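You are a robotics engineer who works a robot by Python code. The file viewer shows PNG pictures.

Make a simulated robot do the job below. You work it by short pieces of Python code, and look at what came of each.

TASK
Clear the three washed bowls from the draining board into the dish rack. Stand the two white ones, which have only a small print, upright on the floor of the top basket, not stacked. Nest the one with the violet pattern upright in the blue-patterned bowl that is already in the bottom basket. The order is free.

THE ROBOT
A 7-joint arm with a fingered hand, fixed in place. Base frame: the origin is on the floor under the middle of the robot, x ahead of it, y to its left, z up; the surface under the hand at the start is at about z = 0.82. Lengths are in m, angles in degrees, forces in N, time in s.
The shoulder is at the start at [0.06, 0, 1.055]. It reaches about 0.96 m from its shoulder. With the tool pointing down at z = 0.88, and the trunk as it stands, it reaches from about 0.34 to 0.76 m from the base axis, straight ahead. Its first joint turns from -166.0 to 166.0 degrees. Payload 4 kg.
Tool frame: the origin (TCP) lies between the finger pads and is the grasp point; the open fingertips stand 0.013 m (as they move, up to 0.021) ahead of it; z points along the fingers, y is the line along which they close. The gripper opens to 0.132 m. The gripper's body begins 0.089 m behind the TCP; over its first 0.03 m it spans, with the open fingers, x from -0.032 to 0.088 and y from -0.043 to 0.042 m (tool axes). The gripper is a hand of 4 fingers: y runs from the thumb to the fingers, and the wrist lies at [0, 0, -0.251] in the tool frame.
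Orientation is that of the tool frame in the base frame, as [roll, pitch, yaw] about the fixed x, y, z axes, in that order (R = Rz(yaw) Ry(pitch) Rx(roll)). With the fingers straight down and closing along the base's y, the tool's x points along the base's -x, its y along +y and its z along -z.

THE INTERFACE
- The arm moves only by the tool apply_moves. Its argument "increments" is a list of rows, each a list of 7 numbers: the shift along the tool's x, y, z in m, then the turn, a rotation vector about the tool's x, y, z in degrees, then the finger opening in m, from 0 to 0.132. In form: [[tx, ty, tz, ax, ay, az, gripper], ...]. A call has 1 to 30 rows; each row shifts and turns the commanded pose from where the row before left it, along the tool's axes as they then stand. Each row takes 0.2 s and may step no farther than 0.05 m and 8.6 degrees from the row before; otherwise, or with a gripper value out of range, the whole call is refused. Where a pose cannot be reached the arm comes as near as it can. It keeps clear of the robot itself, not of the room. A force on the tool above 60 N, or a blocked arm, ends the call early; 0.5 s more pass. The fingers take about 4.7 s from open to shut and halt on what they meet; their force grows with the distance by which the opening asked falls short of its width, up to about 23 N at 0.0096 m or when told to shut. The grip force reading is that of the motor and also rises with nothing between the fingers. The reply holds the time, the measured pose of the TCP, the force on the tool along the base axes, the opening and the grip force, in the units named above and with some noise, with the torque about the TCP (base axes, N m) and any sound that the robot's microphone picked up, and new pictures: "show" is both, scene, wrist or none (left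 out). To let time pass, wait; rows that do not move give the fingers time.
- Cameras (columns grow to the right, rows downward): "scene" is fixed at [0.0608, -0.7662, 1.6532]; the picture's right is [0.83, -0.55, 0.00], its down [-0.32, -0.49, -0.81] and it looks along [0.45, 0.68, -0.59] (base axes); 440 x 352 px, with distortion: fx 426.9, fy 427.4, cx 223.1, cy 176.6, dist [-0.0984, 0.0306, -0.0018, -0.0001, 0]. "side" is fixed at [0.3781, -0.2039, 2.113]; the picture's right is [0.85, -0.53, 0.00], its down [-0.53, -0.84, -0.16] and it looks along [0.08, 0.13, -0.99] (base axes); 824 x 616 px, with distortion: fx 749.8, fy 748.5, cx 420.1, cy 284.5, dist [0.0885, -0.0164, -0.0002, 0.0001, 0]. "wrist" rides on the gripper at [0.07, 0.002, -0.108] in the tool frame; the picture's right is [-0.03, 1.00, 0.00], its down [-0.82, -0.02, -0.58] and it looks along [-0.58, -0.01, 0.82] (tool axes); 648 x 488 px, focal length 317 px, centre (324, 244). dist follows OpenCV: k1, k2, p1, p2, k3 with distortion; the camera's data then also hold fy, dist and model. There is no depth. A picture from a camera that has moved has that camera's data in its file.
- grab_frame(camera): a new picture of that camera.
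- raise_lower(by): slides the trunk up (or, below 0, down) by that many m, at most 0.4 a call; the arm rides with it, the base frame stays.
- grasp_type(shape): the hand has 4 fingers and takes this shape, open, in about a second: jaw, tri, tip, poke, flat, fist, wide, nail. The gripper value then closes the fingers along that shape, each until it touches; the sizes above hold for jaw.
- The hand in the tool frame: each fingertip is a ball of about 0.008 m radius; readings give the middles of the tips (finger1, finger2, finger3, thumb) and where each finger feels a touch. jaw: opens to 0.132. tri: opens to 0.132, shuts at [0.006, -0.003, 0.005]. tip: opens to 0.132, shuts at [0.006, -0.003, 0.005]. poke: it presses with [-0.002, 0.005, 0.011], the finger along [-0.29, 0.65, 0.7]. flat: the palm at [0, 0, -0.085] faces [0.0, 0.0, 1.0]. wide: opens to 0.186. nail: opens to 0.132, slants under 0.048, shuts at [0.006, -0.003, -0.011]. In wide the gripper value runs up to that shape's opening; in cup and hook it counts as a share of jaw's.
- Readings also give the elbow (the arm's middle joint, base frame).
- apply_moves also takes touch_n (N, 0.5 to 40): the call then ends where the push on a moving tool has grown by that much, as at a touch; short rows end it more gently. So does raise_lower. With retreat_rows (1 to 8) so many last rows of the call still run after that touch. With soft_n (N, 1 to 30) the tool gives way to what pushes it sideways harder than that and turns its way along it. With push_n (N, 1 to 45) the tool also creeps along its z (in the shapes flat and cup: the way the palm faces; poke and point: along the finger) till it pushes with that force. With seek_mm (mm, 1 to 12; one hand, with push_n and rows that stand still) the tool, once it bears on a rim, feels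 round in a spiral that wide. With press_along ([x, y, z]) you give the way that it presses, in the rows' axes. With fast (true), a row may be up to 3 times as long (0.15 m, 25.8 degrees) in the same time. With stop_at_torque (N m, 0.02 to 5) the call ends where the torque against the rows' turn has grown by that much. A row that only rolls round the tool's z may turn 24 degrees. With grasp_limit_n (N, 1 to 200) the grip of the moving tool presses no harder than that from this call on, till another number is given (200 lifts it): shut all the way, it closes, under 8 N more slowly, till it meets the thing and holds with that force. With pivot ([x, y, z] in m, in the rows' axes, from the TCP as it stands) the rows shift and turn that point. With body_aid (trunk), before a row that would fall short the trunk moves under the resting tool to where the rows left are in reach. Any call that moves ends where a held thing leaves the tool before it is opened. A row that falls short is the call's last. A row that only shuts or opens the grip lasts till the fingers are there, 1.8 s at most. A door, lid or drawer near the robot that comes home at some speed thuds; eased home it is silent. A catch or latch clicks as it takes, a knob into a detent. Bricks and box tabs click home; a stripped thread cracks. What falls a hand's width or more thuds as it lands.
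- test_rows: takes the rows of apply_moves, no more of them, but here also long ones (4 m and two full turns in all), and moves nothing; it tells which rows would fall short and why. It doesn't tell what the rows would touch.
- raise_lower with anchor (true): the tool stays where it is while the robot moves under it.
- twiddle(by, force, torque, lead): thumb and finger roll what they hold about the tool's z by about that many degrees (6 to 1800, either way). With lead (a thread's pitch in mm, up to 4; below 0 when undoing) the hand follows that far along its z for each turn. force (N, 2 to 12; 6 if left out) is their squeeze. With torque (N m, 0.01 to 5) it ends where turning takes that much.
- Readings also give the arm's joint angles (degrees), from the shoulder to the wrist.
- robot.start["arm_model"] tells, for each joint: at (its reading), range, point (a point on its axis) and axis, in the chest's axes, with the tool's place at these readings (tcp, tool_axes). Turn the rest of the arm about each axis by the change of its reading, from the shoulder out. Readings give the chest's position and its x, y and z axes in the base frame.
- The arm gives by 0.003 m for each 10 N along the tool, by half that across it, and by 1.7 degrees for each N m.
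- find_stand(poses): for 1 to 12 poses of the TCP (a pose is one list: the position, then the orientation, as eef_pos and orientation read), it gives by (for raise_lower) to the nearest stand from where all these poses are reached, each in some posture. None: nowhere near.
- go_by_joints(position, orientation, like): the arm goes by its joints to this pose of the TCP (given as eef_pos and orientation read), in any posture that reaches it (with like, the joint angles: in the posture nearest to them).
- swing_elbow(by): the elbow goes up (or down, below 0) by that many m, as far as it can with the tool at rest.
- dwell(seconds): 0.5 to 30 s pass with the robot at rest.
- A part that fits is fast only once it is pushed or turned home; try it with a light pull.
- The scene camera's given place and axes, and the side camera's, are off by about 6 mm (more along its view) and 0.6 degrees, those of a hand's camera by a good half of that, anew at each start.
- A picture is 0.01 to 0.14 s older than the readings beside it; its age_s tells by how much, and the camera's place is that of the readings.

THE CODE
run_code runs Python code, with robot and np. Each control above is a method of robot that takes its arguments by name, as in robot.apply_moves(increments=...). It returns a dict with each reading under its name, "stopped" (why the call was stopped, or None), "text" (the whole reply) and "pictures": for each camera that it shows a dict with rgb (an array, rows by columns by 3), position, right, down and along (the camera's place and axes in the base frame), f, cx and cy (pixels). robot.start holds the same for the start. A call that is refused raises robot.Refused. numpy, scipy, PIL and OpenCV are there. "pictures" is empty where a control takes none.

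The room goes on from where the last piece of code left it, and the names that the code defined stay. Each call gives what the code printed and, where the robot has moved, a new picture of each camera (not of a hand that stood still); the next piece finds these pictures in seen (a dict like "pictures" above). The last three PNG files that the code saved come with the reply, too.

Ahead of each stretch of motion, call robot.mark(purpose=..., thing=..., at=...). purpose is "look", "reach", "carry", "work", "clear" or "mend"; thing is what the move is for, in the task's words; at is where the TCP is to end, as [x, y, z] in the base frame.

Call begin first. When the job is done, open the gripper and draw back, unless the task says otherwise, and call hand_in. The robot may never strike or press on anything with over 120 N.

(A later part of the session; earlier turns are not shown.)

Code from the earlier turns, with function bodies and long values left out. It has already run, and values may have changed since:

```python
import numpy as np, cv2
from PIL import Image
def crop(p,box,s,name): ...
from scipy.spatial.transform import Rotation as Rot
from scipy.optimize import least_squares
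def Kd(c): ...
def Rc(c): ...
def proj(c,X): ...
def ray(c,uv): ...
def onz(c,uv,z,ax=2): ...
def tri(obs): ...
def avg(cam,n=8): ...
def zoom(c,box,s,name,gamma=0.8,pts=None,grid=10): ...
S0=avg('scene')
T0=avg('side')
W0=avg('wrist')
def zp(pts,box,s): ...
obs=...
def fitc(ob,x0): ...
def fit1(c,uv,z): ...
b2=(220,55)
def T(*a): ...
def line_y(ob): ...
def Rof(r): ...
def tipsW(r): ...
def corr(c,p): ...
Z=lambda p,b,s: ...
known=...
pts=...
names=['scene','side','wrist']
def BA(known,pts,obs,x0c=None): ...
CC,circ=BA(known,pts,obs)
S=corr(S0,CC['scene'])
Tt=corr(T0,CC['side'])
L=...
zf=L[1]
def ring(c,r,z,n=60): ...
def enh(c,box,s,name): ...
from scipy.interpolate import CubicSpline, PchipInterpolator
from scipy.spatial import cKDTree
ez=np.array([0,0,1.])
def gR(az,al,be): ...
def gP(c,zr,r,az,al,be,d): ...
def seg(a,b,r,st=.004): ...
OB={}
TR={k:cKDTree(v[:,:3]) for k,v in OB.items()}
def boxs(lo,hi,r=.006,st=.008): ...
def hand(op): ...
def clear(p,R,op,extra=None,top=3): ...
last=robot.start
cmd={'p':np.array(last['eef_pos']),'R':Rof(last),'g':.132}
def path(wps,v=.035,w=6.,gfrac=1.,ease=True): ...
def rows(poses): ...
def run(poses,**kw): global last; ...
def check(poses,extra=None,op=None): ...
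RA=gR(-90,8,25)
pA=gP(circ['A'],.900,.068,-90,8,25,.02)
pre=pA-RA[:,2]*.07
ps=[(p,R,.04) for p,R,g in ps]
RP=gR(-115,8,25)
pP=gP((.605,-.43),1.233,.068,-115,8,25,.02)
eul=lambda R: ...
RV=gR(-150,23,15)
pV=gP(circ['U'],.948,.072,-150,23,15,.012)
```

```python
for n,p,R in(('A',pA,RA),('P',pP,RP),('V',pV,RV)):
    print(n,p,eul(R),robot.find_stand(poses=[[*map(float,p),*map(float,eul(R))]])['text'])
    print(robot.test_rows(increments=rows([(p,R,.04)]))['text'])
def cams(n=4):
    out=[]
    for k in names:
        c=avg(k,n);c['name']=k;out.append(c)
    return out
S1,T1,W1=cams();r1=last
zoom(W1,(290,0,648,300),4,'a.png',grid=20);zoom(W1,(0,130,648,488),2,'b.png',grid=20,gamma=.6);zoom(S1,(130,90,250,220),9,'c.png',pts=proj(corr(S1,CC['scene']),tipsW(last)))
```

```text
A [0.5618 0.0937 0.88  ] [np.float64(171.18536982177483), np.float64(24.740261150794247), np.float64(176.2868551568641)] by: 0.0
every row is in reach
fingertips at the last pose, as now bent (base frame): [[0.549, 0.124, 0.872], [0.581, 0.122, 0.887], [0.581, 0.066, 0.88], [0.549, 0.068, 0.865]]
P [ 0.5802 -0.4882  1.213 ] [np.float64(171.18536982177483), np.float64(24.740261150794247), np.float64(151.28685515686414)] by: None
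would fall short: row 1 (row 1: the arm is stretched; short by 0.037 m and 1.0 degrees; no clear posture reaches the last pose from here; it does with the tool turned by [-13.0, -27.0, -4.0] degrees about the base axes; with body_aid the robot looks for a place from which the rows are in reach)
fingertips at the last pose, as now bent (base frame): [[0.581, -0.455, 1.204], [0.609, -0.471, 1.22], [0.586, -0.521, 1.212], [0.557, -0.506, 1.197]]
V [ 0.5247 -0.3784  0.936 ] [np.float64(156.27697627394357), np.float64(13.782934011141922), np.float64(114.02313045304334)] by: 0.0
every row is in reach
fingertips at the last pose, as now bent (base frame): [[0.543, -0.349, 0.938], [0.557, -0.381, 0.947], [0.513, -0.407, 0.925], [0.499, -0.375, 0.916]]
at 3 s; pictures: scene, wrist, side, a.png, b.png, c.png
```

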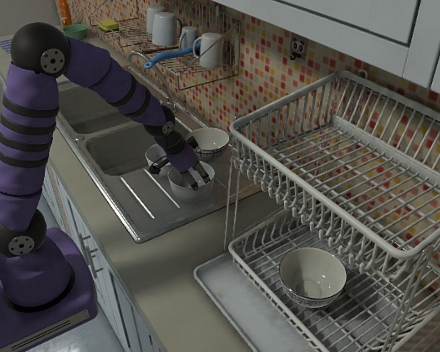

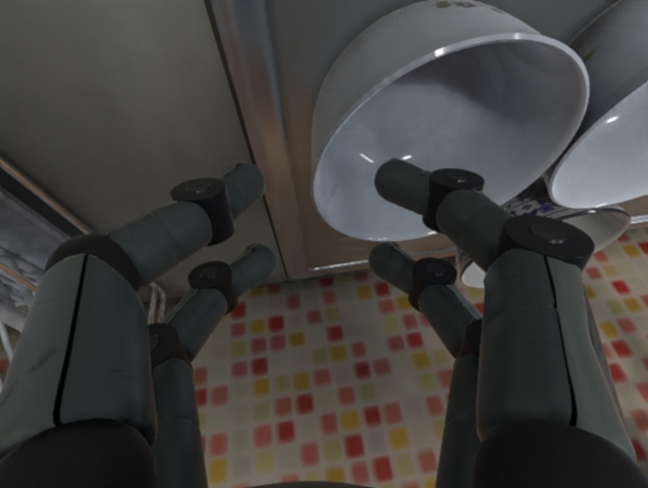

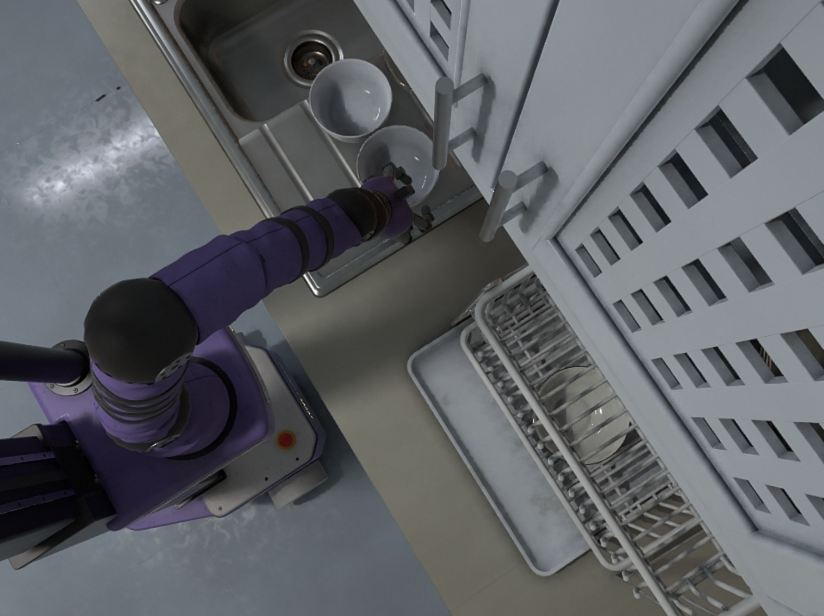

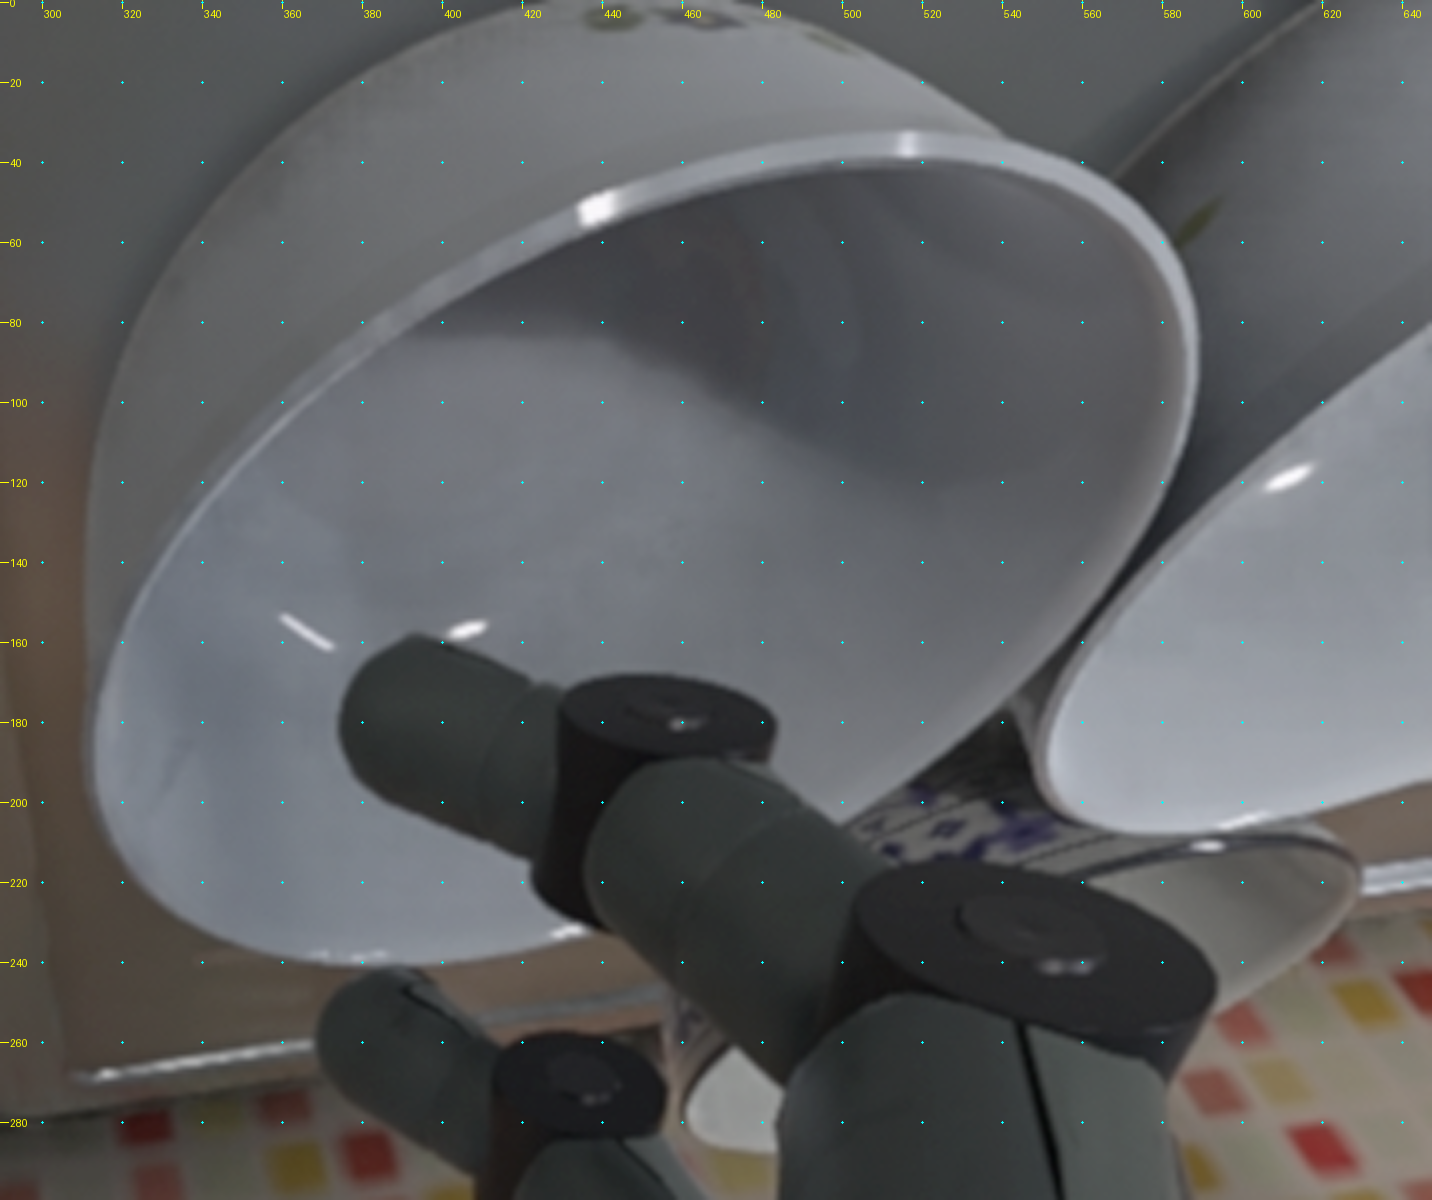

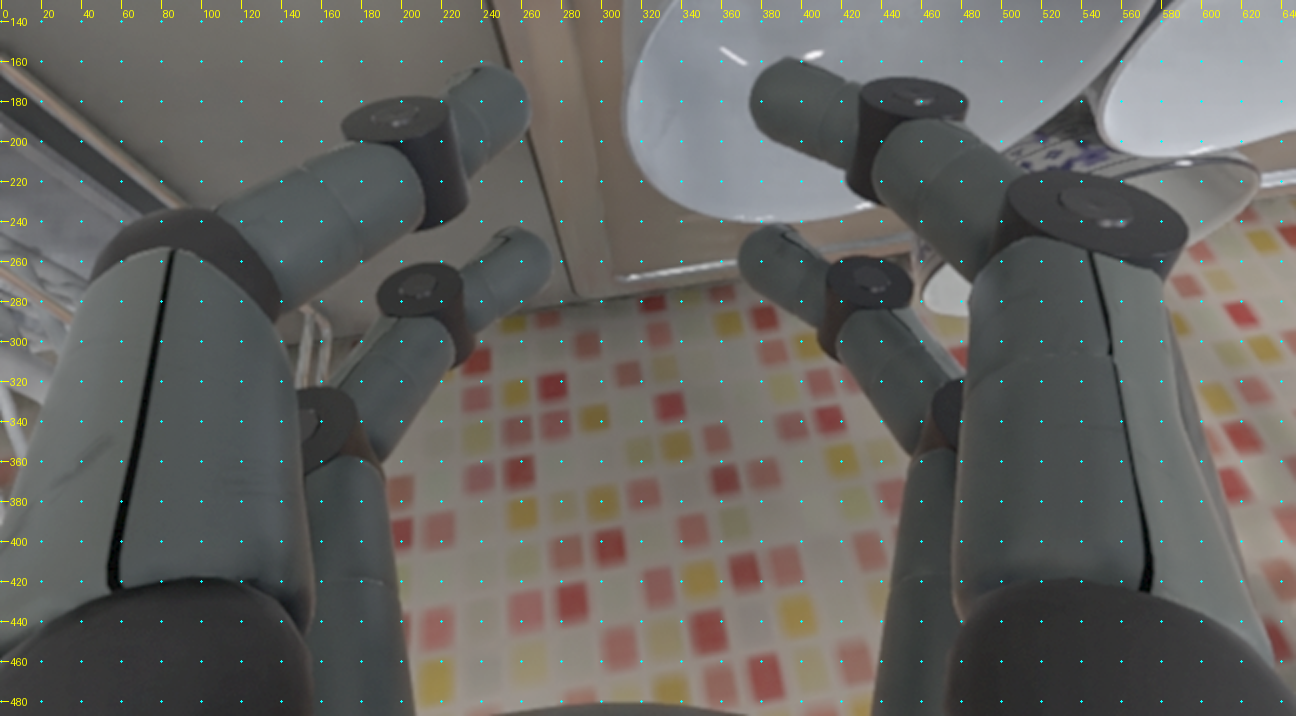

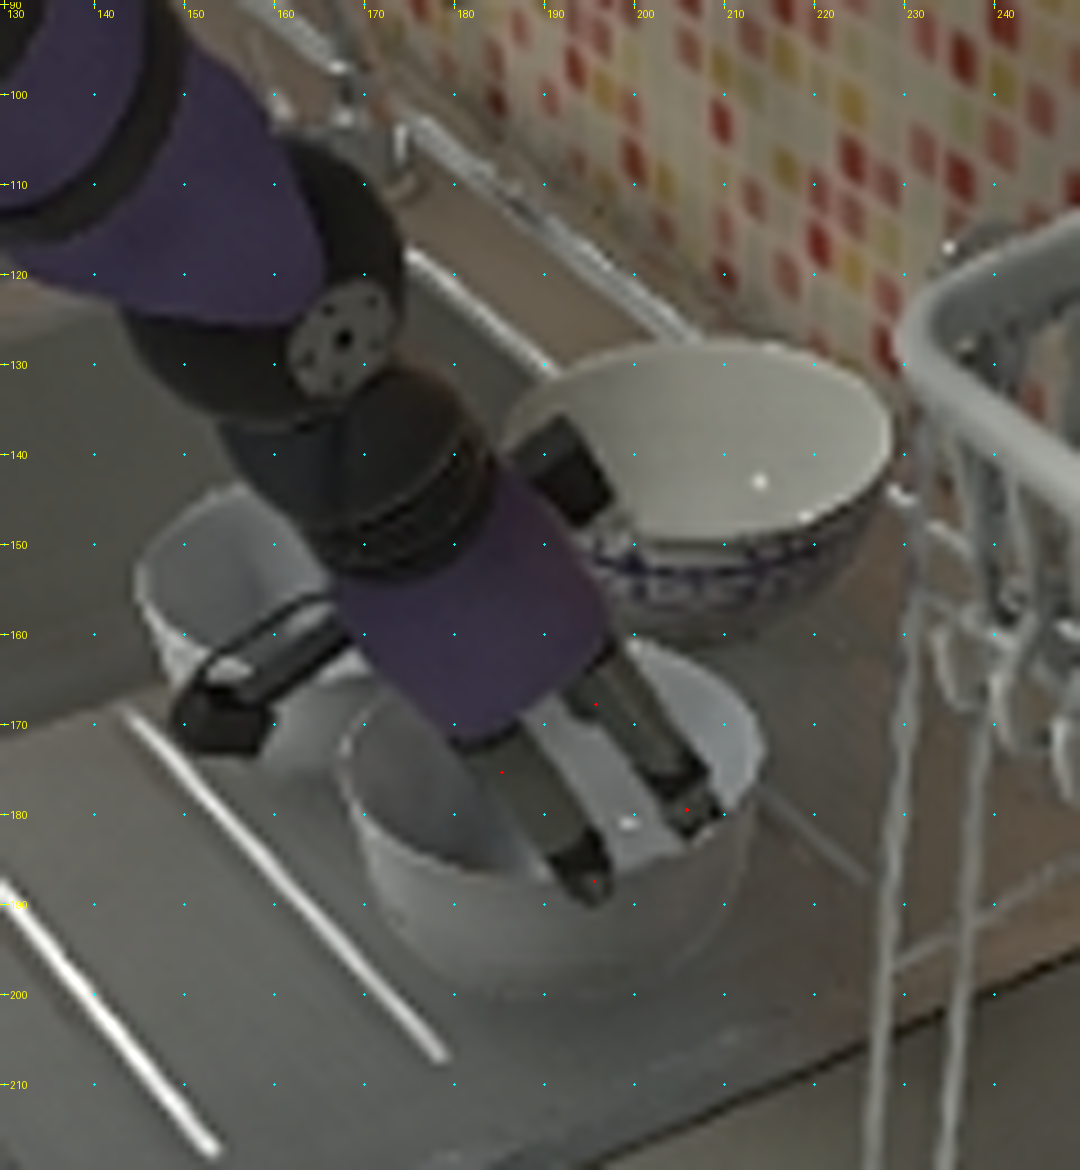

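```python
def toolcam(c,r):
    R=Rof(r);d=dict(c);d['position']=R.T@(c['position']-np.array(r['eef_pos']))
    for k in('right','down','along'): d[k]=R.T@c[k]
    return d
Wt=toolcam(corr(W1,CC['wrist']),r1)
bw=(290,0)
def pair(uv1,uv2):
    c2=dict(Wt);c2['position']=Wt['position']+np.array([.036,0,0]); return tri([(Wt,uv1),(c2,uv2)])
print('DIP',pair(Z((665,712),bw,4),Z((582,1078),bw,4)))
print('DIP L',pair(Z((393,117),(0,130),2),Z((417,286),(0,130),2)))
print('PIP',onz(Wt,[Z((1035,932),bw,4)],.031,0))
print('tip',onz(Wt,[Z((425,722),bw,4)],.018,0))
print('open DIP,PIP',onz(Wt,[(558,183),Z((780,218),(440,200),5)],.030,0))
obs['A']=obs['A'][:3]+[(W1,zp([(88,760),(105,650),(170,525),(290,390),(440,270),(600,188),(760,143),(910,130),(1030,143),(1130,198),(1185,280),(1199,370),(1170,495),(1090,620),(980,730),(860,818),(560,940),(400,966),(250,945),(140,885),(100,820)],bw,4))]
obs['B']=obs['B'][:3]+[(W1,zp([(1430,322),(1300,410),(1180,515),(1090,625),(1040,720),(1040,790),(1100,828),(1200,833),(1300,815),(1430,780)],bw,4))]
obs['V']=obs['V'][:2]+[(W1,zp([(1090,872),(1200,843),(1290,838),(1350,855),(1360,890),(1310,945),(1225,1000),(770,1152),(700,1140),(678,1105),(715,1048)],bw,4))]
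tw1=tipsW(r1)
known+= [(S1,Z((592,882),(130,90),9),tw1[3],1.5)]
CC,circ=BA(known,pts,obs)
S,Tt,W,W1c=[corr(c,CC[c['name']]) for c in(S0,T0,W0,W1)]
def fit3(ob,x0):
    def f(p):
        n=np.array([p[4],p[5],1]);n/=np.linalg.norm(n);out=[]
        for c,uv in ob:
            r=ray(c,uv);t=((p[:3]-c['position'])@n)/(r@n);X=c['position']+r*t[:,None]
            out.append((np.linalg.norm(X-p[:3],axis=1)-p[3])/(t/c['f']+.0005))
        return np.concatenate(out)
    r=least_squares(f,np.r_[x0,0,0]);return r.x,np.std(r.fun)
for k in obs: print(k,fit3([(corr(c,CC[c['name']]),uv) for c,uv in obs[k]],circ[k]))
def profile(c,uv,cen,zs):
    return [(round(cen[2]-z,3),round(float(np.linalg.norm(onz(c,uv,z)[:,:2]-cen[:2],axis=1).min()),4)) for z in zs]
def dens(uv):
    uv=np.array(uv,float);return CubicSpline(np.arange(len(uv)),uv)(np.linspace(0,len(uv)-1,200))
print(profile(W1c,dens(zp([(84,700),(85,560),(95,420),(135,310),(215,200),(330,95),(480,15)],bw,4)),circ['A'],circ['A'][2]-np.arange(0,.08,.008)))
print(profile(W1c,dens(zp([(1005,135),(930,80),(850,35),(770,3)],bw,4)),circ['A'],circ['A'][2]-np.arange(0,.08,.008)))
```

```text
DIP (array([ 0.0283,  0.0413, -0.0129]), [array([0.1, 0. ]), array([-0.1, -0. ])])
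DIP L (array([ 0.0238, -0.0437, -0.0064]), [array([-6.8,  0.4]), array([ 5.6, -0.9])])
PIP [[ 0.031   0.048  -0.0478]]
tip [[0.018  0.0283 0.0095]]
open DIP,PIP [[ 0.03    0.0659 -0.0219]
 [ 0.03    0.0563 -0.0505]]
{'scene': array([-0.0012, -0.0045, -0.0003,  0.011 , -0.0055, -0.009 ]), 'side': array([ 0.0004, -0.0037, -0.0023, -0.0002,  0.0018, -0.0066]), 'wrist': array([ 0.0003, -0.0019,  0.0057, -0.0023, -0.0018, -0.0009])} 0.5335982143789327
sinkcorner [0.3257 0.0542 0.8191] [array([0.8, 0.1]), array([-0.5, -0.3]), array([-0.2, -0.1])]
r1a [0.4082 0.1212 0.8203] [array([-0.1,  0. ]), array([-0. ,  0.1])]
r1b [0.411  0.3786 0.8104] [array([-0.2,  0. ]), array([-0. ,  0.1])]
r2a [0.4934 0.1204 0.8199] [array([0.2, 0.1]), array([-0.6, -0.3]), array([-0.1, -1. ])]
r2b [0.4972 0.3791 0.8072] [array([-0.3,  0.1]), array([-0. ,  0.1])]
tray [ 0.3959 -0.1273  0.8252] [array([0.2, 0.1]), array([-0. , -0.4]), array([-0.2, -0.1])]
stain [ 0.417  -0.2168  0.8209] [array([-0.1, -0. ]), array([0.1, 0.1]), array([0., 0.])]
bbc [ 0.4948 -0.1465  0.8782] [array([ 0.3, -0.2]), array([-0.4,  0.9]), array([0.4, 0.4])]
tbc [ 0.5004 -0.1413  1.2204] [array([-0.1,  0. ]), array([ 0.1, -0. ])]
hook1 [ 0.4752 -0.1874  1.1737] [array([-0.3,  0. ]), array([ 0.2, -0. ])]
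hook7 [ 0.4754 -0.3206  1.1715] [array([-0.2,  0. ]), array([0.1, 0. ])]
hook16 [ 0.474  -0.5206  1.1728] [array([-0.1,  0. ]), array([0.1, 0. ])]
drain [0.5682 0.5215 0.628 ] [array([0.2, 0.1]), array([ 0.2, -0.1])]
A [0.5605 0.1569 0.8974 0.0705]
B [0.5549 0.3007 0.8965 0.0714]
V [0.7122 0.3045 0.8937 0.0747]
U [ 0.5801 -0.347   0.9205  0.0757]
[array([-0.1,  0.4]), array([ 0., -0.]), array([-0.1,  0. ]), array([-0.1, -0.6]), array([-0.4, -0.3]), array([-0.2, -1. ]), array([-1.5, -2.4]), array([-0.5,  1.1]), array([-0.4, -0.7]), array([0.9, 0.9]), array([ 0.1, -0.8])]
A (array([ 0.5604,  0.157 ,  0.8974,  0.0705, -0.0049,  0.0028]), np.float64(0.3716849146612517))
B (array([ 0.555 ,  0.3006,  0.8966,  0.071 , -0.0057, -0.0058]), np.float64(0.39316182969466723))
V (array([ 0.7123,  0.3043,  0.8936,  0.0752, -0.0047,  0.0103]), np.float64(0.5018855959924866))
U (array([ 0.5794, -0.3474,  0.9215,  0.0756, -0.0019, -0.0214]), np.float64(0.5460776397313096))
[(np.float64(0.0), 0.0713), (np.float64(0.008), 0.0698), (np.float64(0.016), 0.0686), (np.float64(0.024), 0.0675), (np.float64(0.032), 0.0663), (np.float64(0.04), 0.0651), (np.float64(0.048), 0.0633), (np.float64(0.056), 0.0589), (np.float64(0.064), 0.0544), (np.float64(0.072), 0.0498)]
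[(np.float64(0.0), 0.071), (np.float64(0.008), 0.0686), (np.float64(0.016), 0.0672), (np.float64(0.024), 0.0666), (np.float64(0.032), 0.0656), (np.float64(0.04), 0.0643), (np.float64(0.048), 0.0624), (np.float64(0.056), 0.0607), (np.float64(0.064), 0.0596), (np.float64(0.072), 0.0592)]
at 3 s; pictures: none, as the robot has not moved
```

```python
def hand(op):
    H={}; y=op/2+.008; f=[]; o=[0,.04,.132]
    dy,dz,py,pz=[np.interp(op,o,a) for a in([.026,.0415,.068],[-.009,-.013,-.02],[.040,.049,.058],[-.043,-.046,-.05])]
    for sx in(-.018,.018):
        for sy in(-1,1):
            f+=[seg((sx,sy*y,.005),(sx,sy*dy,dz),.0085),seg((sx,sy*dy,dz),(sx,sy*py,pz),.0115),seg((sx,sy*py,pz),(sx,sy*.03,-.089),.013)]
    H['fing']=np.concatenate(f)
    H['palm']=np.r_[boxs((-.034,-.044,-.135),(.034,.044,-.087),.012),boxs((-.052,-.015,-.16),(-.02,.015,-.12))]
    H['cam']=boxs((.03,-.018,-.135),(.09,.018,-.09))
    H['wrist']=np.r_[seg((0,0,-.14),(0,0,-.22),.034),[[0,0,-.251,.041]]]
    return H
sh=np.array([.06,0,1.056])
reach=lambda p,R:round(float(np.linalg.norm(p-.251*R[:,2]-sh)),3)
def gP(c,zr,rmid,az,R,d):
    "TCP so that the fingertips' middle is d under the rim at radius rmid"
    a=np.radians(az); n=np.array([np.cos(a),np.sin(a),0])
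    return np.array([c[0],c[1],zr-d])+n*rmid-.005*R[:,2]
for cx in(.615,.63):
 for az in(-135,-150,-165,-180):
  for be in(10,20,25):
    R=gR(az,26,be);p=gP((cx,-.43),1.233,.0635,az,R,.021);print(cx,az,be,p,reach(p,R),clear(p,R,.026))
```

```text
0.615 -135 10 [ 0.568  -0.4758  1.2164] 0.761 [(0.002, 'fing', 'toprail'), (0.023, 'fing', 'hooks'), (0.028, 'wrist', 'cab')]
0.615 -135 20 [ 0.5674 -0.4751  1.2162] 0.718 [(-0.004, 'fing', 'toprail'), (0.02, 'fing', 'hooks'), (0.043, 'cam', 'toprail')]
0.615 -135 25 [ 0.5672 -0.4748  1.2161] 0.696 [(-0.007, 'fing', 'toprail'), (0.019, 'fing', 'hooks'), (0.036, 'cam', 'toprail')]
0.615 -150 10 [ 0.5577 -0.4621  1.2164] 0.722 [(-0.007, 'fing', 'toprail'), (0.015, 'fing', 'hooks'), (0.044, 'wrist', 'cab')]
0.615 -150 20 [ 0.5574 -0.4613  1.2162] 0.681 [(-0.011, 'fing', 'toprail'), (0.012, 'fing', 'hooks'), (0.04, 'cam', 'toprail')]
0.615 -150 25 [ 0.5572 -0.4609  1.2161] 0.661 [(-0.013, 'fing', 'toprail'), (0.011, 'fing', 'hooks'), (0.031, 'cam', 'toprail')]
0.615 -165 10 [ 0.5514 -0.4462  1.2164] 0.688 [(-0.012, 'fing', 'toprail'), (0.013, 'fing', 'hooks'), (0.05, 'wrist', 'cab')]
0.615 -165 20 [ 0.5512 -0.4453  1.2162] 0.653 [(-0.014, 'fing', 'toprail'), (0.01, 'fing', 'hooks'), (0.036, 'cam', 'toprail')]
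0.615 -165 25 [ 0.5512 -0.4449  1.2161] 0.635 [(-0.015, 'fing', 'toprail'), (0.009, 'fing', 'hooks'), (0.026, 'cam', 'toprail')]
0.615 -180 10 [ 0.5493 -0.4291  1.2164] 0.663 [(-0.01, 'fing', 'toprail'), (0.014, 'fing', 'hooks'), (0.046, 'wrist', 'cab')]
0.615 -180 20 [ 0.5494 -0.4283  1.2162] 0.636 [(-0.011, 'fing', 'toprail'), (0.011, 'fing', 'hooks'), (0.039, 'cam', 'toprail')]
0.615 -180 25 [ 0.5495 -0.4279  1.2161] 0.623 [(-0.012, 'fing', 'toprail'), (0.01, 'fing', 'hooks'), (0.033, 'cam', 'toprail')]
0.63 -135 10 [ 0.583  -0.4758  1.2164] 0.769 [(0.013, 'fing', 'toprail'), (0.013, 'wrist', 'cab'), (0.034, 'fing', 'hooks')]
0.63 -135 20 [ 0.5824 -0.4751  1.2162] 0.726 [(0.008, 'fing', 'toprail'), (0.031, 'fing', 'hooks'), (0.037, 'cam', 'toprail')]
0.63 -135 25 [ 0.5822 -0.4748  1.2161] 0.704 [(0.005, 'fing', 'toprail'), (0.028, 'fing', 'hooks'), (0.029, 'cam', 'toprail')]
0.63 -150 10 [ 0.5727 -0.4621  1.2164] 0.73 [(0.002, 'fing', 'toprail'), (0.025, 'fing', 'hooks'), (0.03, 'wrist', 'cab')]
0.63 -150 20 [ 0.5724 -0.4613  1.2162] 0.689 [(-0.003, 'fing', 'toprail'), (0.022, 'fing', 'hooks'), (0.036, 'cam', 'toprail')]
0.63 -150 25 [ 0.5722 -0.4609  1.2161] 0.669 [(-0.005, 'fing', 'toprail'), (0.021, 'fing', 'hooks'), (0.027, 'cam', 'toprail')]
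0.63 -165 10 [ 0.5664 -0.4462  1.2164] 0.697 [(-0.002, 'fing', 'toprail'), (0.021, 'fing', 'hooks'), (0.036, 'wrist', 'cab')]
0.63 -165 20 [ 0.5662 -0.4453  1.2162] 0.661 [(-0.005, 'fing', 'toprail'), (0.019, 'fing', 'hooks'), (0.036, 'cam', 'toprail')]
0.63 -165 25 [ 0.5662 -0.4449  1.2161] 0.644 [(-0.007, 'fing', 'toprail'), (0.018, 'fing', 'hooks'), (0.028, 'cam', 'toprail')]
0.63 -180 10 [ 0.5643 -0.4291  1.2164] 0.672 [(-0.0, 'fing', 'toprail'), (0.022, 'fing', 'hooks'), (0.032, 'wrist', 'cab')]
0.63 -180 20 [ 0.5644 -0.4283  1.2162] 0.645 [(-0.002, 'fing', 'toprail'), (0.021, 'fing', 'hooks'), (0.028, 'wrist', 'cab')]
0.63 -180 25 [ 0.5645 -0.4279  1.2161] 0.633 [(-0.003, 'fing', 'toprail'), (0.021, 'fing', 'hooks'), (0.026, 'wrist', 'cab')]
at 3 s; pictures: none, as the robot has not moved
```

```python
FL=np.diag([-1,-1,1.])
import functools
hand0=hand
hand_c=functools.lru_cache(None)(hand0)
def hand(op): return dict(hand_c(round(op,3)))
def clr(p,R,op,keys):
    h=np.concatenate(list(hand(op).values()));X=p+h[:,:3]@R.T;o=[]
    for k in keys:
        if k=='cab':
            d=np.hypot(np.maximum(.53-X[:,0],0),np.maximum(1.44-X[:,2],0));o.append((d-h[:,3]).min())
        else:
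            d,i=TR[k].query(X);o.append((d-h[:,3]-OB[k][i,3]).min())
    return np.array(o)
for cy in(-.252,-.41,-.43):
  for al in(20,25):
   for be in(10,18,25):
    res=[]
    for mir in(0,1):
      best=None
      for az in range(-90,-231,-10):
        for cx in np.arange(.59,.67,.005):
            a=-az if mir else az
            R=gR(a,al,-be)@FL if mir else gR(a,al,be)
            p=gP((cx,cy),1.233,.064,a,R,.012+.018*np.sin(np.radians(be)))
            if reach(p,R)>.675: continue
            c=clr(p,R,.022,['toprail','cab']);s=min(c[0],c[1]-.008)
            if best is None or s>best[0]: best=(round(s,3),a,round(cx,3),reach(p,R),c)
      res.append(best)
    print(cy,al,be,*[ ' '.join(map(str,b))+' |' for b in res])
```

```text
-0.252 20 10 0.007 -140 0.615 0.654 [0.0071 0.015 ] | 0.007 140 0.615 0.603 [0.0071 0.015 ] |
-0.252 20 18 0.013 -110 0.59 0.669 [0.0131 0.0233] | 0.012 140 0.63 0.603 [0.0121 0.021 ] |
-0.252 20 25 0.022 -110 0.61 0.65 [0.0235 0.0302] | 0.016 140 0.645 0.604 [0.0194 0.0239] |
-0.252 25 10 0.011 -160 0.64 0.623 [0.0112 0.0216] | 0.011 160 0.64 0.609 [0.0112 0.0216] |
-0.252 25 18 0.017 -130 0.63 0.644 [0.0169 0.0268] | 0.016 140 0.64 0.59 [0.016  0.0272] |
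-0.252 25 25 0.025 -110 0.615 0.655 [0.0256 0.0329] | 0.02 150 0.655 0.605 [0.0196 0.0303] |
-0.41 20 10 0.001 -190 0.62 0.672 [0.0037 0.0092] | 0.007 140 0.615 0.67 [0.0071 0.015 ] |
-0.41 20 18 0.005 -170 0.63 0.669 [0.005  0.0178] | 0.013 110 0.59 0.636 [0.0131 0.0233] |
-0.41 20 25 0.009 -150 0.64 0.673 [0.0094 0.0278] | 0.022 110 0.61 0.631 [0.0235 0.0302] |
-0.41 25 10 0.01 -180 0.64 0.674 [0.0122 0.0182] | 0.011 150 0.635 0.67 [0.0112 0.0212] |
-0.41 25 18 0.01 -170 0.645 0.664 [0.0105 0.0222] | 0.017 130 0.63 0.646 [0.0169 0.0268] |
-0.41 25 25 0.02 -150 0.655 0.673 [0.0196 0.0303] | 0.025 110 0.615 0.617 [0.0256 0.0329] |
-0.43 20 10 -0.003 -200 0.61 0.673 [-0.0026  0.005 ] | 0.005 130 0.605 0.67 [0.0078 0.0128] |
-0.43 20 18 0.003 -180 0.625 0.67 [0.0037 0.0113] | 0.013 110 0.59 0.645 [0.0131 0.0233] |
-0.43 20 25 0.008 -160 0.645 0.674 [0.0111 0.0164] | 0.022 110 0.61 0.641 [0.0235 0.0302] |
-0.43 25 10 0.008 -190 0.63 0.669 [0.008  0.0189] | 0.01 140 0.625 0.665 [0.0103 0.0211] |
-0.43 25 18 0.01 -170 0.645 0.675 [0.0105 0.0222] | 0.017 130 0.63 0.656 [0.0169 0.0268] |
-0.43 25 25 0.017 -160 0.655 0.669 [0.0168 0.0253] | 0.025 110 0.615 0.627 [0.0256 0.0329] |
at 3 s; pictures: none, as the robot has not moved
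```

```python
def gR2(az,al,be,th): return gR(az,al,be)@Rot.from_euler('x',-th,degrees=True).as_matrix()
RA=gR2(-90,8,25,16); print(-RA[:,2])
for az in(-110,-120,-130):
  for cx in(.61,.62,.63):
    R=gR2(az,8,25,16);p=gP((cx,-.25),1.231,.0636,az,R,.021);print(az,cx,p,reach(p,R),clear(p,R,.022))
for az in(-150,-160,-170):
  for cx in(.645,.655):
    R=gR2(az,8,25,16);p=gP((cx,-.425),1.231,.0636,az,R,.021);print(az,cx,p,reach(p,R),clear(p,R,.022))
pA=gP(circ['A'],circ['A'][2],.0636,-90,RA,.021)
assert -RA[1,2]<-.3
ps=path([(pA+[-.011,-.005,.028],gR2(-90,8,25,11),.034),(pA,RA,.026)],v=.016,w=5)
check(ps)
robot.mark(purpose='reach',thing='first white bowl',at=list(pA))
run(ps)
run([(pA,RA,0.)]*2)
```

```text
[-0.4062 -0.3942  0.8244]
-110 0.61 [ 0.5857 -0.3109  1.2141] 0.653 [(0.024, 'fing', 'toprail'), (0.031, 'cam', 'toprail'), (0.034, 'wrist', 'cab')]
-110 0.62 [ 0.5957 -0.3109  1.2141] 0.659 [(0.025, 'wrist', 'cab'), (0.026, 'cam', 'toprail'), (0.033, 'fing', 'toprail')]
-110 0.63 [ 0.6057 -0.3109  1.2141] 0.665 [(0.015, 'wrist', 'cab'), (0.023, 'cam', 'toprail'), (0.042, 'fing', 'toprail')]
-120 0.61 [ 0.5755 -0.3058  1.2141] 0.626 [(0.009, 'fing', 'toprail'), (0.03, 'fing', 'hooks'), (0.035, 'cam', 'toprail')]
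-120 0.62 [ 0.5855 -0.3058  1.2141] 0.632 [(0.018, 'fing', 'toprail'), (0.031, 'cam', 'toprail'), (0.037, 'fing', 'hooks')]
-120 0.63 [ 0.5955 -0.3058  1.2141] 0.638 [(0.026, 'cam', 'toprail'), (0.027, 'fing', 'toprail'), (0.033, 'wrist', 'cab')]
-130 0.61 [ 0.5663 -0.2989  1.2141] 0.601 [(-0.004, 'fing', 'toprail'), (0.02, 'fing', 'hooks'), (0.038, 'cam', 'toprail')]
-130 0.62 [ 0.5763 -0.2989  1.2141] 0.608 [(0.005, 'fing', 'toprail'), (0.027, 'fing', 'hooks'), (0.033, 'cam', 'toprail')]
-130 0.63 [ 0.5863 -0.2989  1.2141] 0.614 [(0.014, 'fing', 'toprail'), (0.028, 'cam', 'toprail'), (0.034, 'fing', 'hooks')]
-150 0.645 [ 0.5872 -0.456   1.2141] 0.678 [(0.01, 'fing', 'toprail'), (0.023, 'cam', 'toprail'), (0.032, 'fing', 'hooks')]
-150 0.655 [ 0.5972 -0.456   1.2141] 0.684 [(0.02, 'fing', 'toprail'), (0.024, 'cam', 'toprail'), (0.03, 'wrist', 'cab')]
-160 0.645 [ 0.5827 -0.4455  1.2141] 0.66 [(0.006, 'fing', 'toprail'), (0.024, 'cam', 'toprail'), (0.029, 'fing', 'hooks')]
-160 0.655 [ 0.5927 -0.4455  1.2141] 0.667 [(0.016, 'fing', 'toprail'), (0.026, 'wrist', 'cab'), (0.028, 'cam', 'toprail')]
-170 0.645 [ 0.5801 -0.4344  1.2141] 0.648 [(0.006, 'fing', 'toprail'), (0.026, 'wrist', 'cab'), (0.028, 'fing', 'hooks')]
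-170 0.655 [ 0.5901 -0.4344  1.2141] 0.655 [(0.015, 'fing', 'toprail'), (0.016, 'wrist', 'cab'), (0.035, 'fing', 'hooks')]
0 [0.5341 0.0849 0.9388] [(0.126, 'fing', 'posts'), (0.133, 'palm', 'posts')]
1 [0.538  0.0851 0.9303] [(0.124, 'fing', 'posts'), (0.126, 'palm', 'posts')]
2 [0.5433 0.0857 0.9183] [(0.111, 'wrist', 'posts'), (0.119, 'palm', 'posts')]
3 [0.5483 0.0865 0.9063] [(0.097, 'wrist', 'posts'), (0.114, 'palm', 'posts')]
4 [0.5532 0.0883 0.8943] [(0.086, 'wrist', 'posts'), (0.111, 'palm', 'posts')]
5 [0.5567 0.0903 0.8851] [(0.08, 'wrist', 'posts'), (0.11, 'palm', 'posts')]
6 [0.5584 0.0914 0.8806] [(0.078, 'wrist', 'posts'), (0.11, 'palm', 'posts')]
every row is in reach
fingertips at the last pose, as now bent (base frame): [[0.542, 0.121, 0.88], [0.575, 0.119, 0.895], [0.581, 0.067, 0.874], [0.548, 0.069, 0.859]]
clock: 4.8
eef_pos: [0.5589, 0.0906, 0.8805]
orientation: [155.4, 24.7, 176.0]
force: [0.8, 0.2, 0.8]
ft_torque: [0.0, 0.01, -0.01]
opening: 0.0254
grasp_force: 0.0
shape: jaw
fingertips: [[0.0181, 0.0198, 0.0053], [-0.0179, 0.0193, 0.0048], [-0.0176, -0.0199, 0.0056], [0.0182, -0.0208, 0.0051]]
joint angles: [36.6, 36.3, 43.9, 123.7, 7.2, 3.8, -102.8]
elbow: [0.27, -0.1197, 1.3407]
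joints allow a turn about the tool's z of: [340.0, -150.0]
trunk travel left (down, up): [-0.5, 0.09]
chest position: [0.0005, 0.0002, 1.0558]
chest axes: [[1.0, -0.0002, -0.0001], [0.0002, 1.0, 0.0], [0.0001, 0.0, 1.0]]
err [ 0.0005 -0.0008 -0.0001] [-0.1918  0.0533 -0.3766]
clock: 7.1
eef_pos: [0.5597, 0.0924, 0.8819]
orientation: [155.4, 24.7, 176.5]
force: [-0.1, 0.8, -0.6]
mean force: [-0.06, -0.13, 0.16]
ft_torque: [-0.18, 0.02, -0.02]
opening: 0.0001
grasp_force: 22.9
shape: jaw
fingertips: [[0.0184, 0.0087, 0.0053], [-0.0177, 0.0081, 0.005], [-0.018, -0.005, 0.0039], [0.0185, -0.0049, 0.0054]]
touch: [[0.0205, 0.0049, 0.0033], [-0.0192, 0.0022, 0.0044], [-0.0174, -0.0007, 0.0048], [0.0179, -0.0008, 0.0072]]
joint angles: [36.9, 36.5, 44.2, 123.6, 6.9, 4.0, -103.1]
elbow: [0.2668, -0.1248, 1.3365]
joints allow a turn about the tool's z of: [340.0, -150.0]
trunk travel left (down, up): [-0.5, 0.09]
chest position: [0.0007, 0.0003, 1.0558]
chest axes: [[1.0, -0.0002, -0.0003], [0.0002, 1.0, -0.0001], [0.0003, 0.0001, 1.0]]
err [0.0013 0.001  0.0013] [-0.192   0.0524  0.1234]
at 7 s; pictures: scene, wrist, side
```

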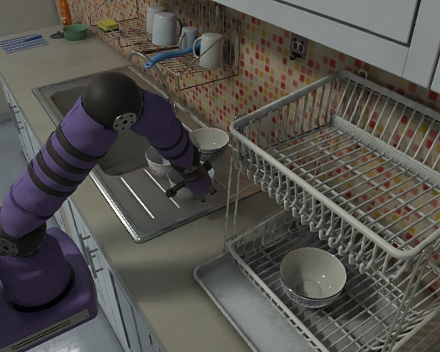

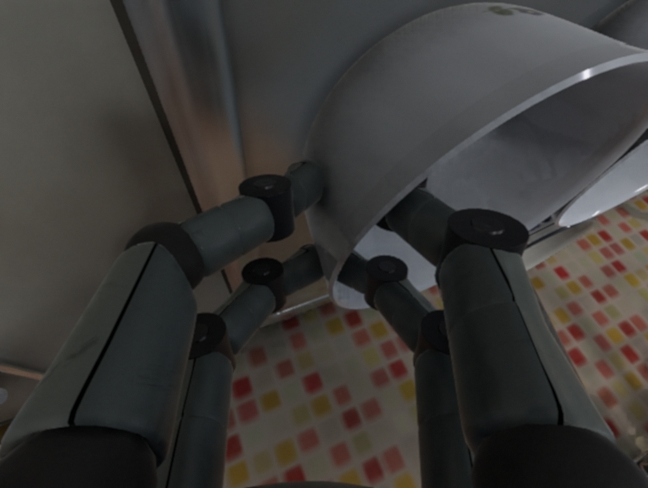

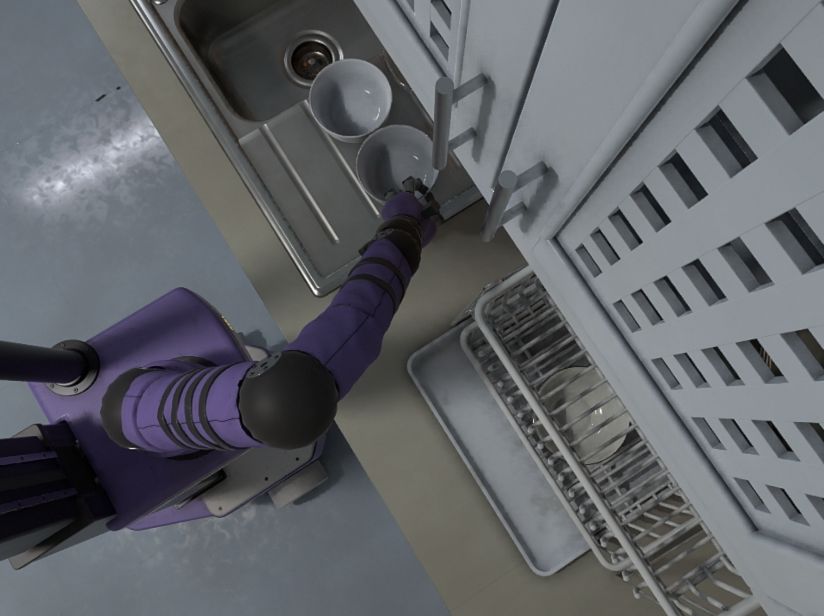

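```python
S2,T2,W2=cams(2);r2=last
def inhand(c,r):
    R=Rof(r);return dict(c=R.T@(np.array(c[:3])-np.array(r['eef_pos'])),n=R.T@ez,r=c[3])
def ring3(c,n,r,N=60):
    a=np.linspace(0,2*np.pi,N,endpoint=False);e1=np.cross(n,[.3,1,.1]);e1/=np.linalg.norm(e1);e2=np.cross(n,e1)
    return c+r*(np.outer(np.cos(a),e1)+np.outer(np.sin(a),e2))
def rimW(h,r,N=60): return np.array(r['eef_pos'])+ring3(h['c'],h['n'],h['r'],N)@Rof(r).T
C=lambda c:corr(c,CC[c['name']])
hA=inhand(circ['A'],r2)
zoom(W2,(200,0,648,340),3,'a.png',grid=20,pts=proj(C(W2),rimW(hA,r2,120)))
robot.mark(purpose='carry',thing='first white bowl',at=[.586,-.311,1.214])
run(path([(pA+[-.002,-.003,.02],RA,0.),(pA+[-.025,-.008,.09],RA,0.)],v=.02))
S3,T3,W3=cams(2);r3=last
zoom(W3,(200,0,648,340),3,'b.png',grid=20,pts=proj(C(W3),rimW(hA,r3,120)))
zoom(S3,(130,90,250,220),8,'c.png',pts=proj(C(S3),rimW(hA,r3)))
```

```text
clock: 9.0
eef_pos: [0.5337, 0.0837, 0.9718]
orientation: [155.5, 24.7, 176.5]
force: [0.5, 0.5, -2.9]
ft_torque: [-0.16, 0.02, 0.02]
opening: 0.0001
grasp_force: 22.8
shape: jaw
fingertips: [[0.0184, 0.0087, 0.0053], [-0.0177, 0.0081, 0.005], [-0.018, -0.005, 0.0039], [0.0185, -0.0049, 0.0054]]
touch: [[0.0203, 0.0045, 0.0034], [-0.0188, 0.0034, 0.0042], [-0.0181, -0.0002, 0.005], [0.0181, -0.001, 0.0066]]
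joint angles: [51.6, 23.8, 58.5, 124.9, 10.8, 16.4, -101.8]
elbow: [0.1874, -0.1108, 1.3861]
joints allow a turn about the tool's z of: [320.0, -140.0]
trunk travel left (down, up): [-0.5, 0.09]
chest position: [0.0007, 0.0002, 1.0558]
chest axes: [[1.0, -0.0002, -0.0003], [0.0002, 1.0, 0.0], [0.0003, 0.0, 1.0]]
err [0.0003 0.0003 0.0012] [-0.2827  0.0582  0.0816]
at 9 s; pictures: scene, wrist, side, a.png, b.png, c.png
```

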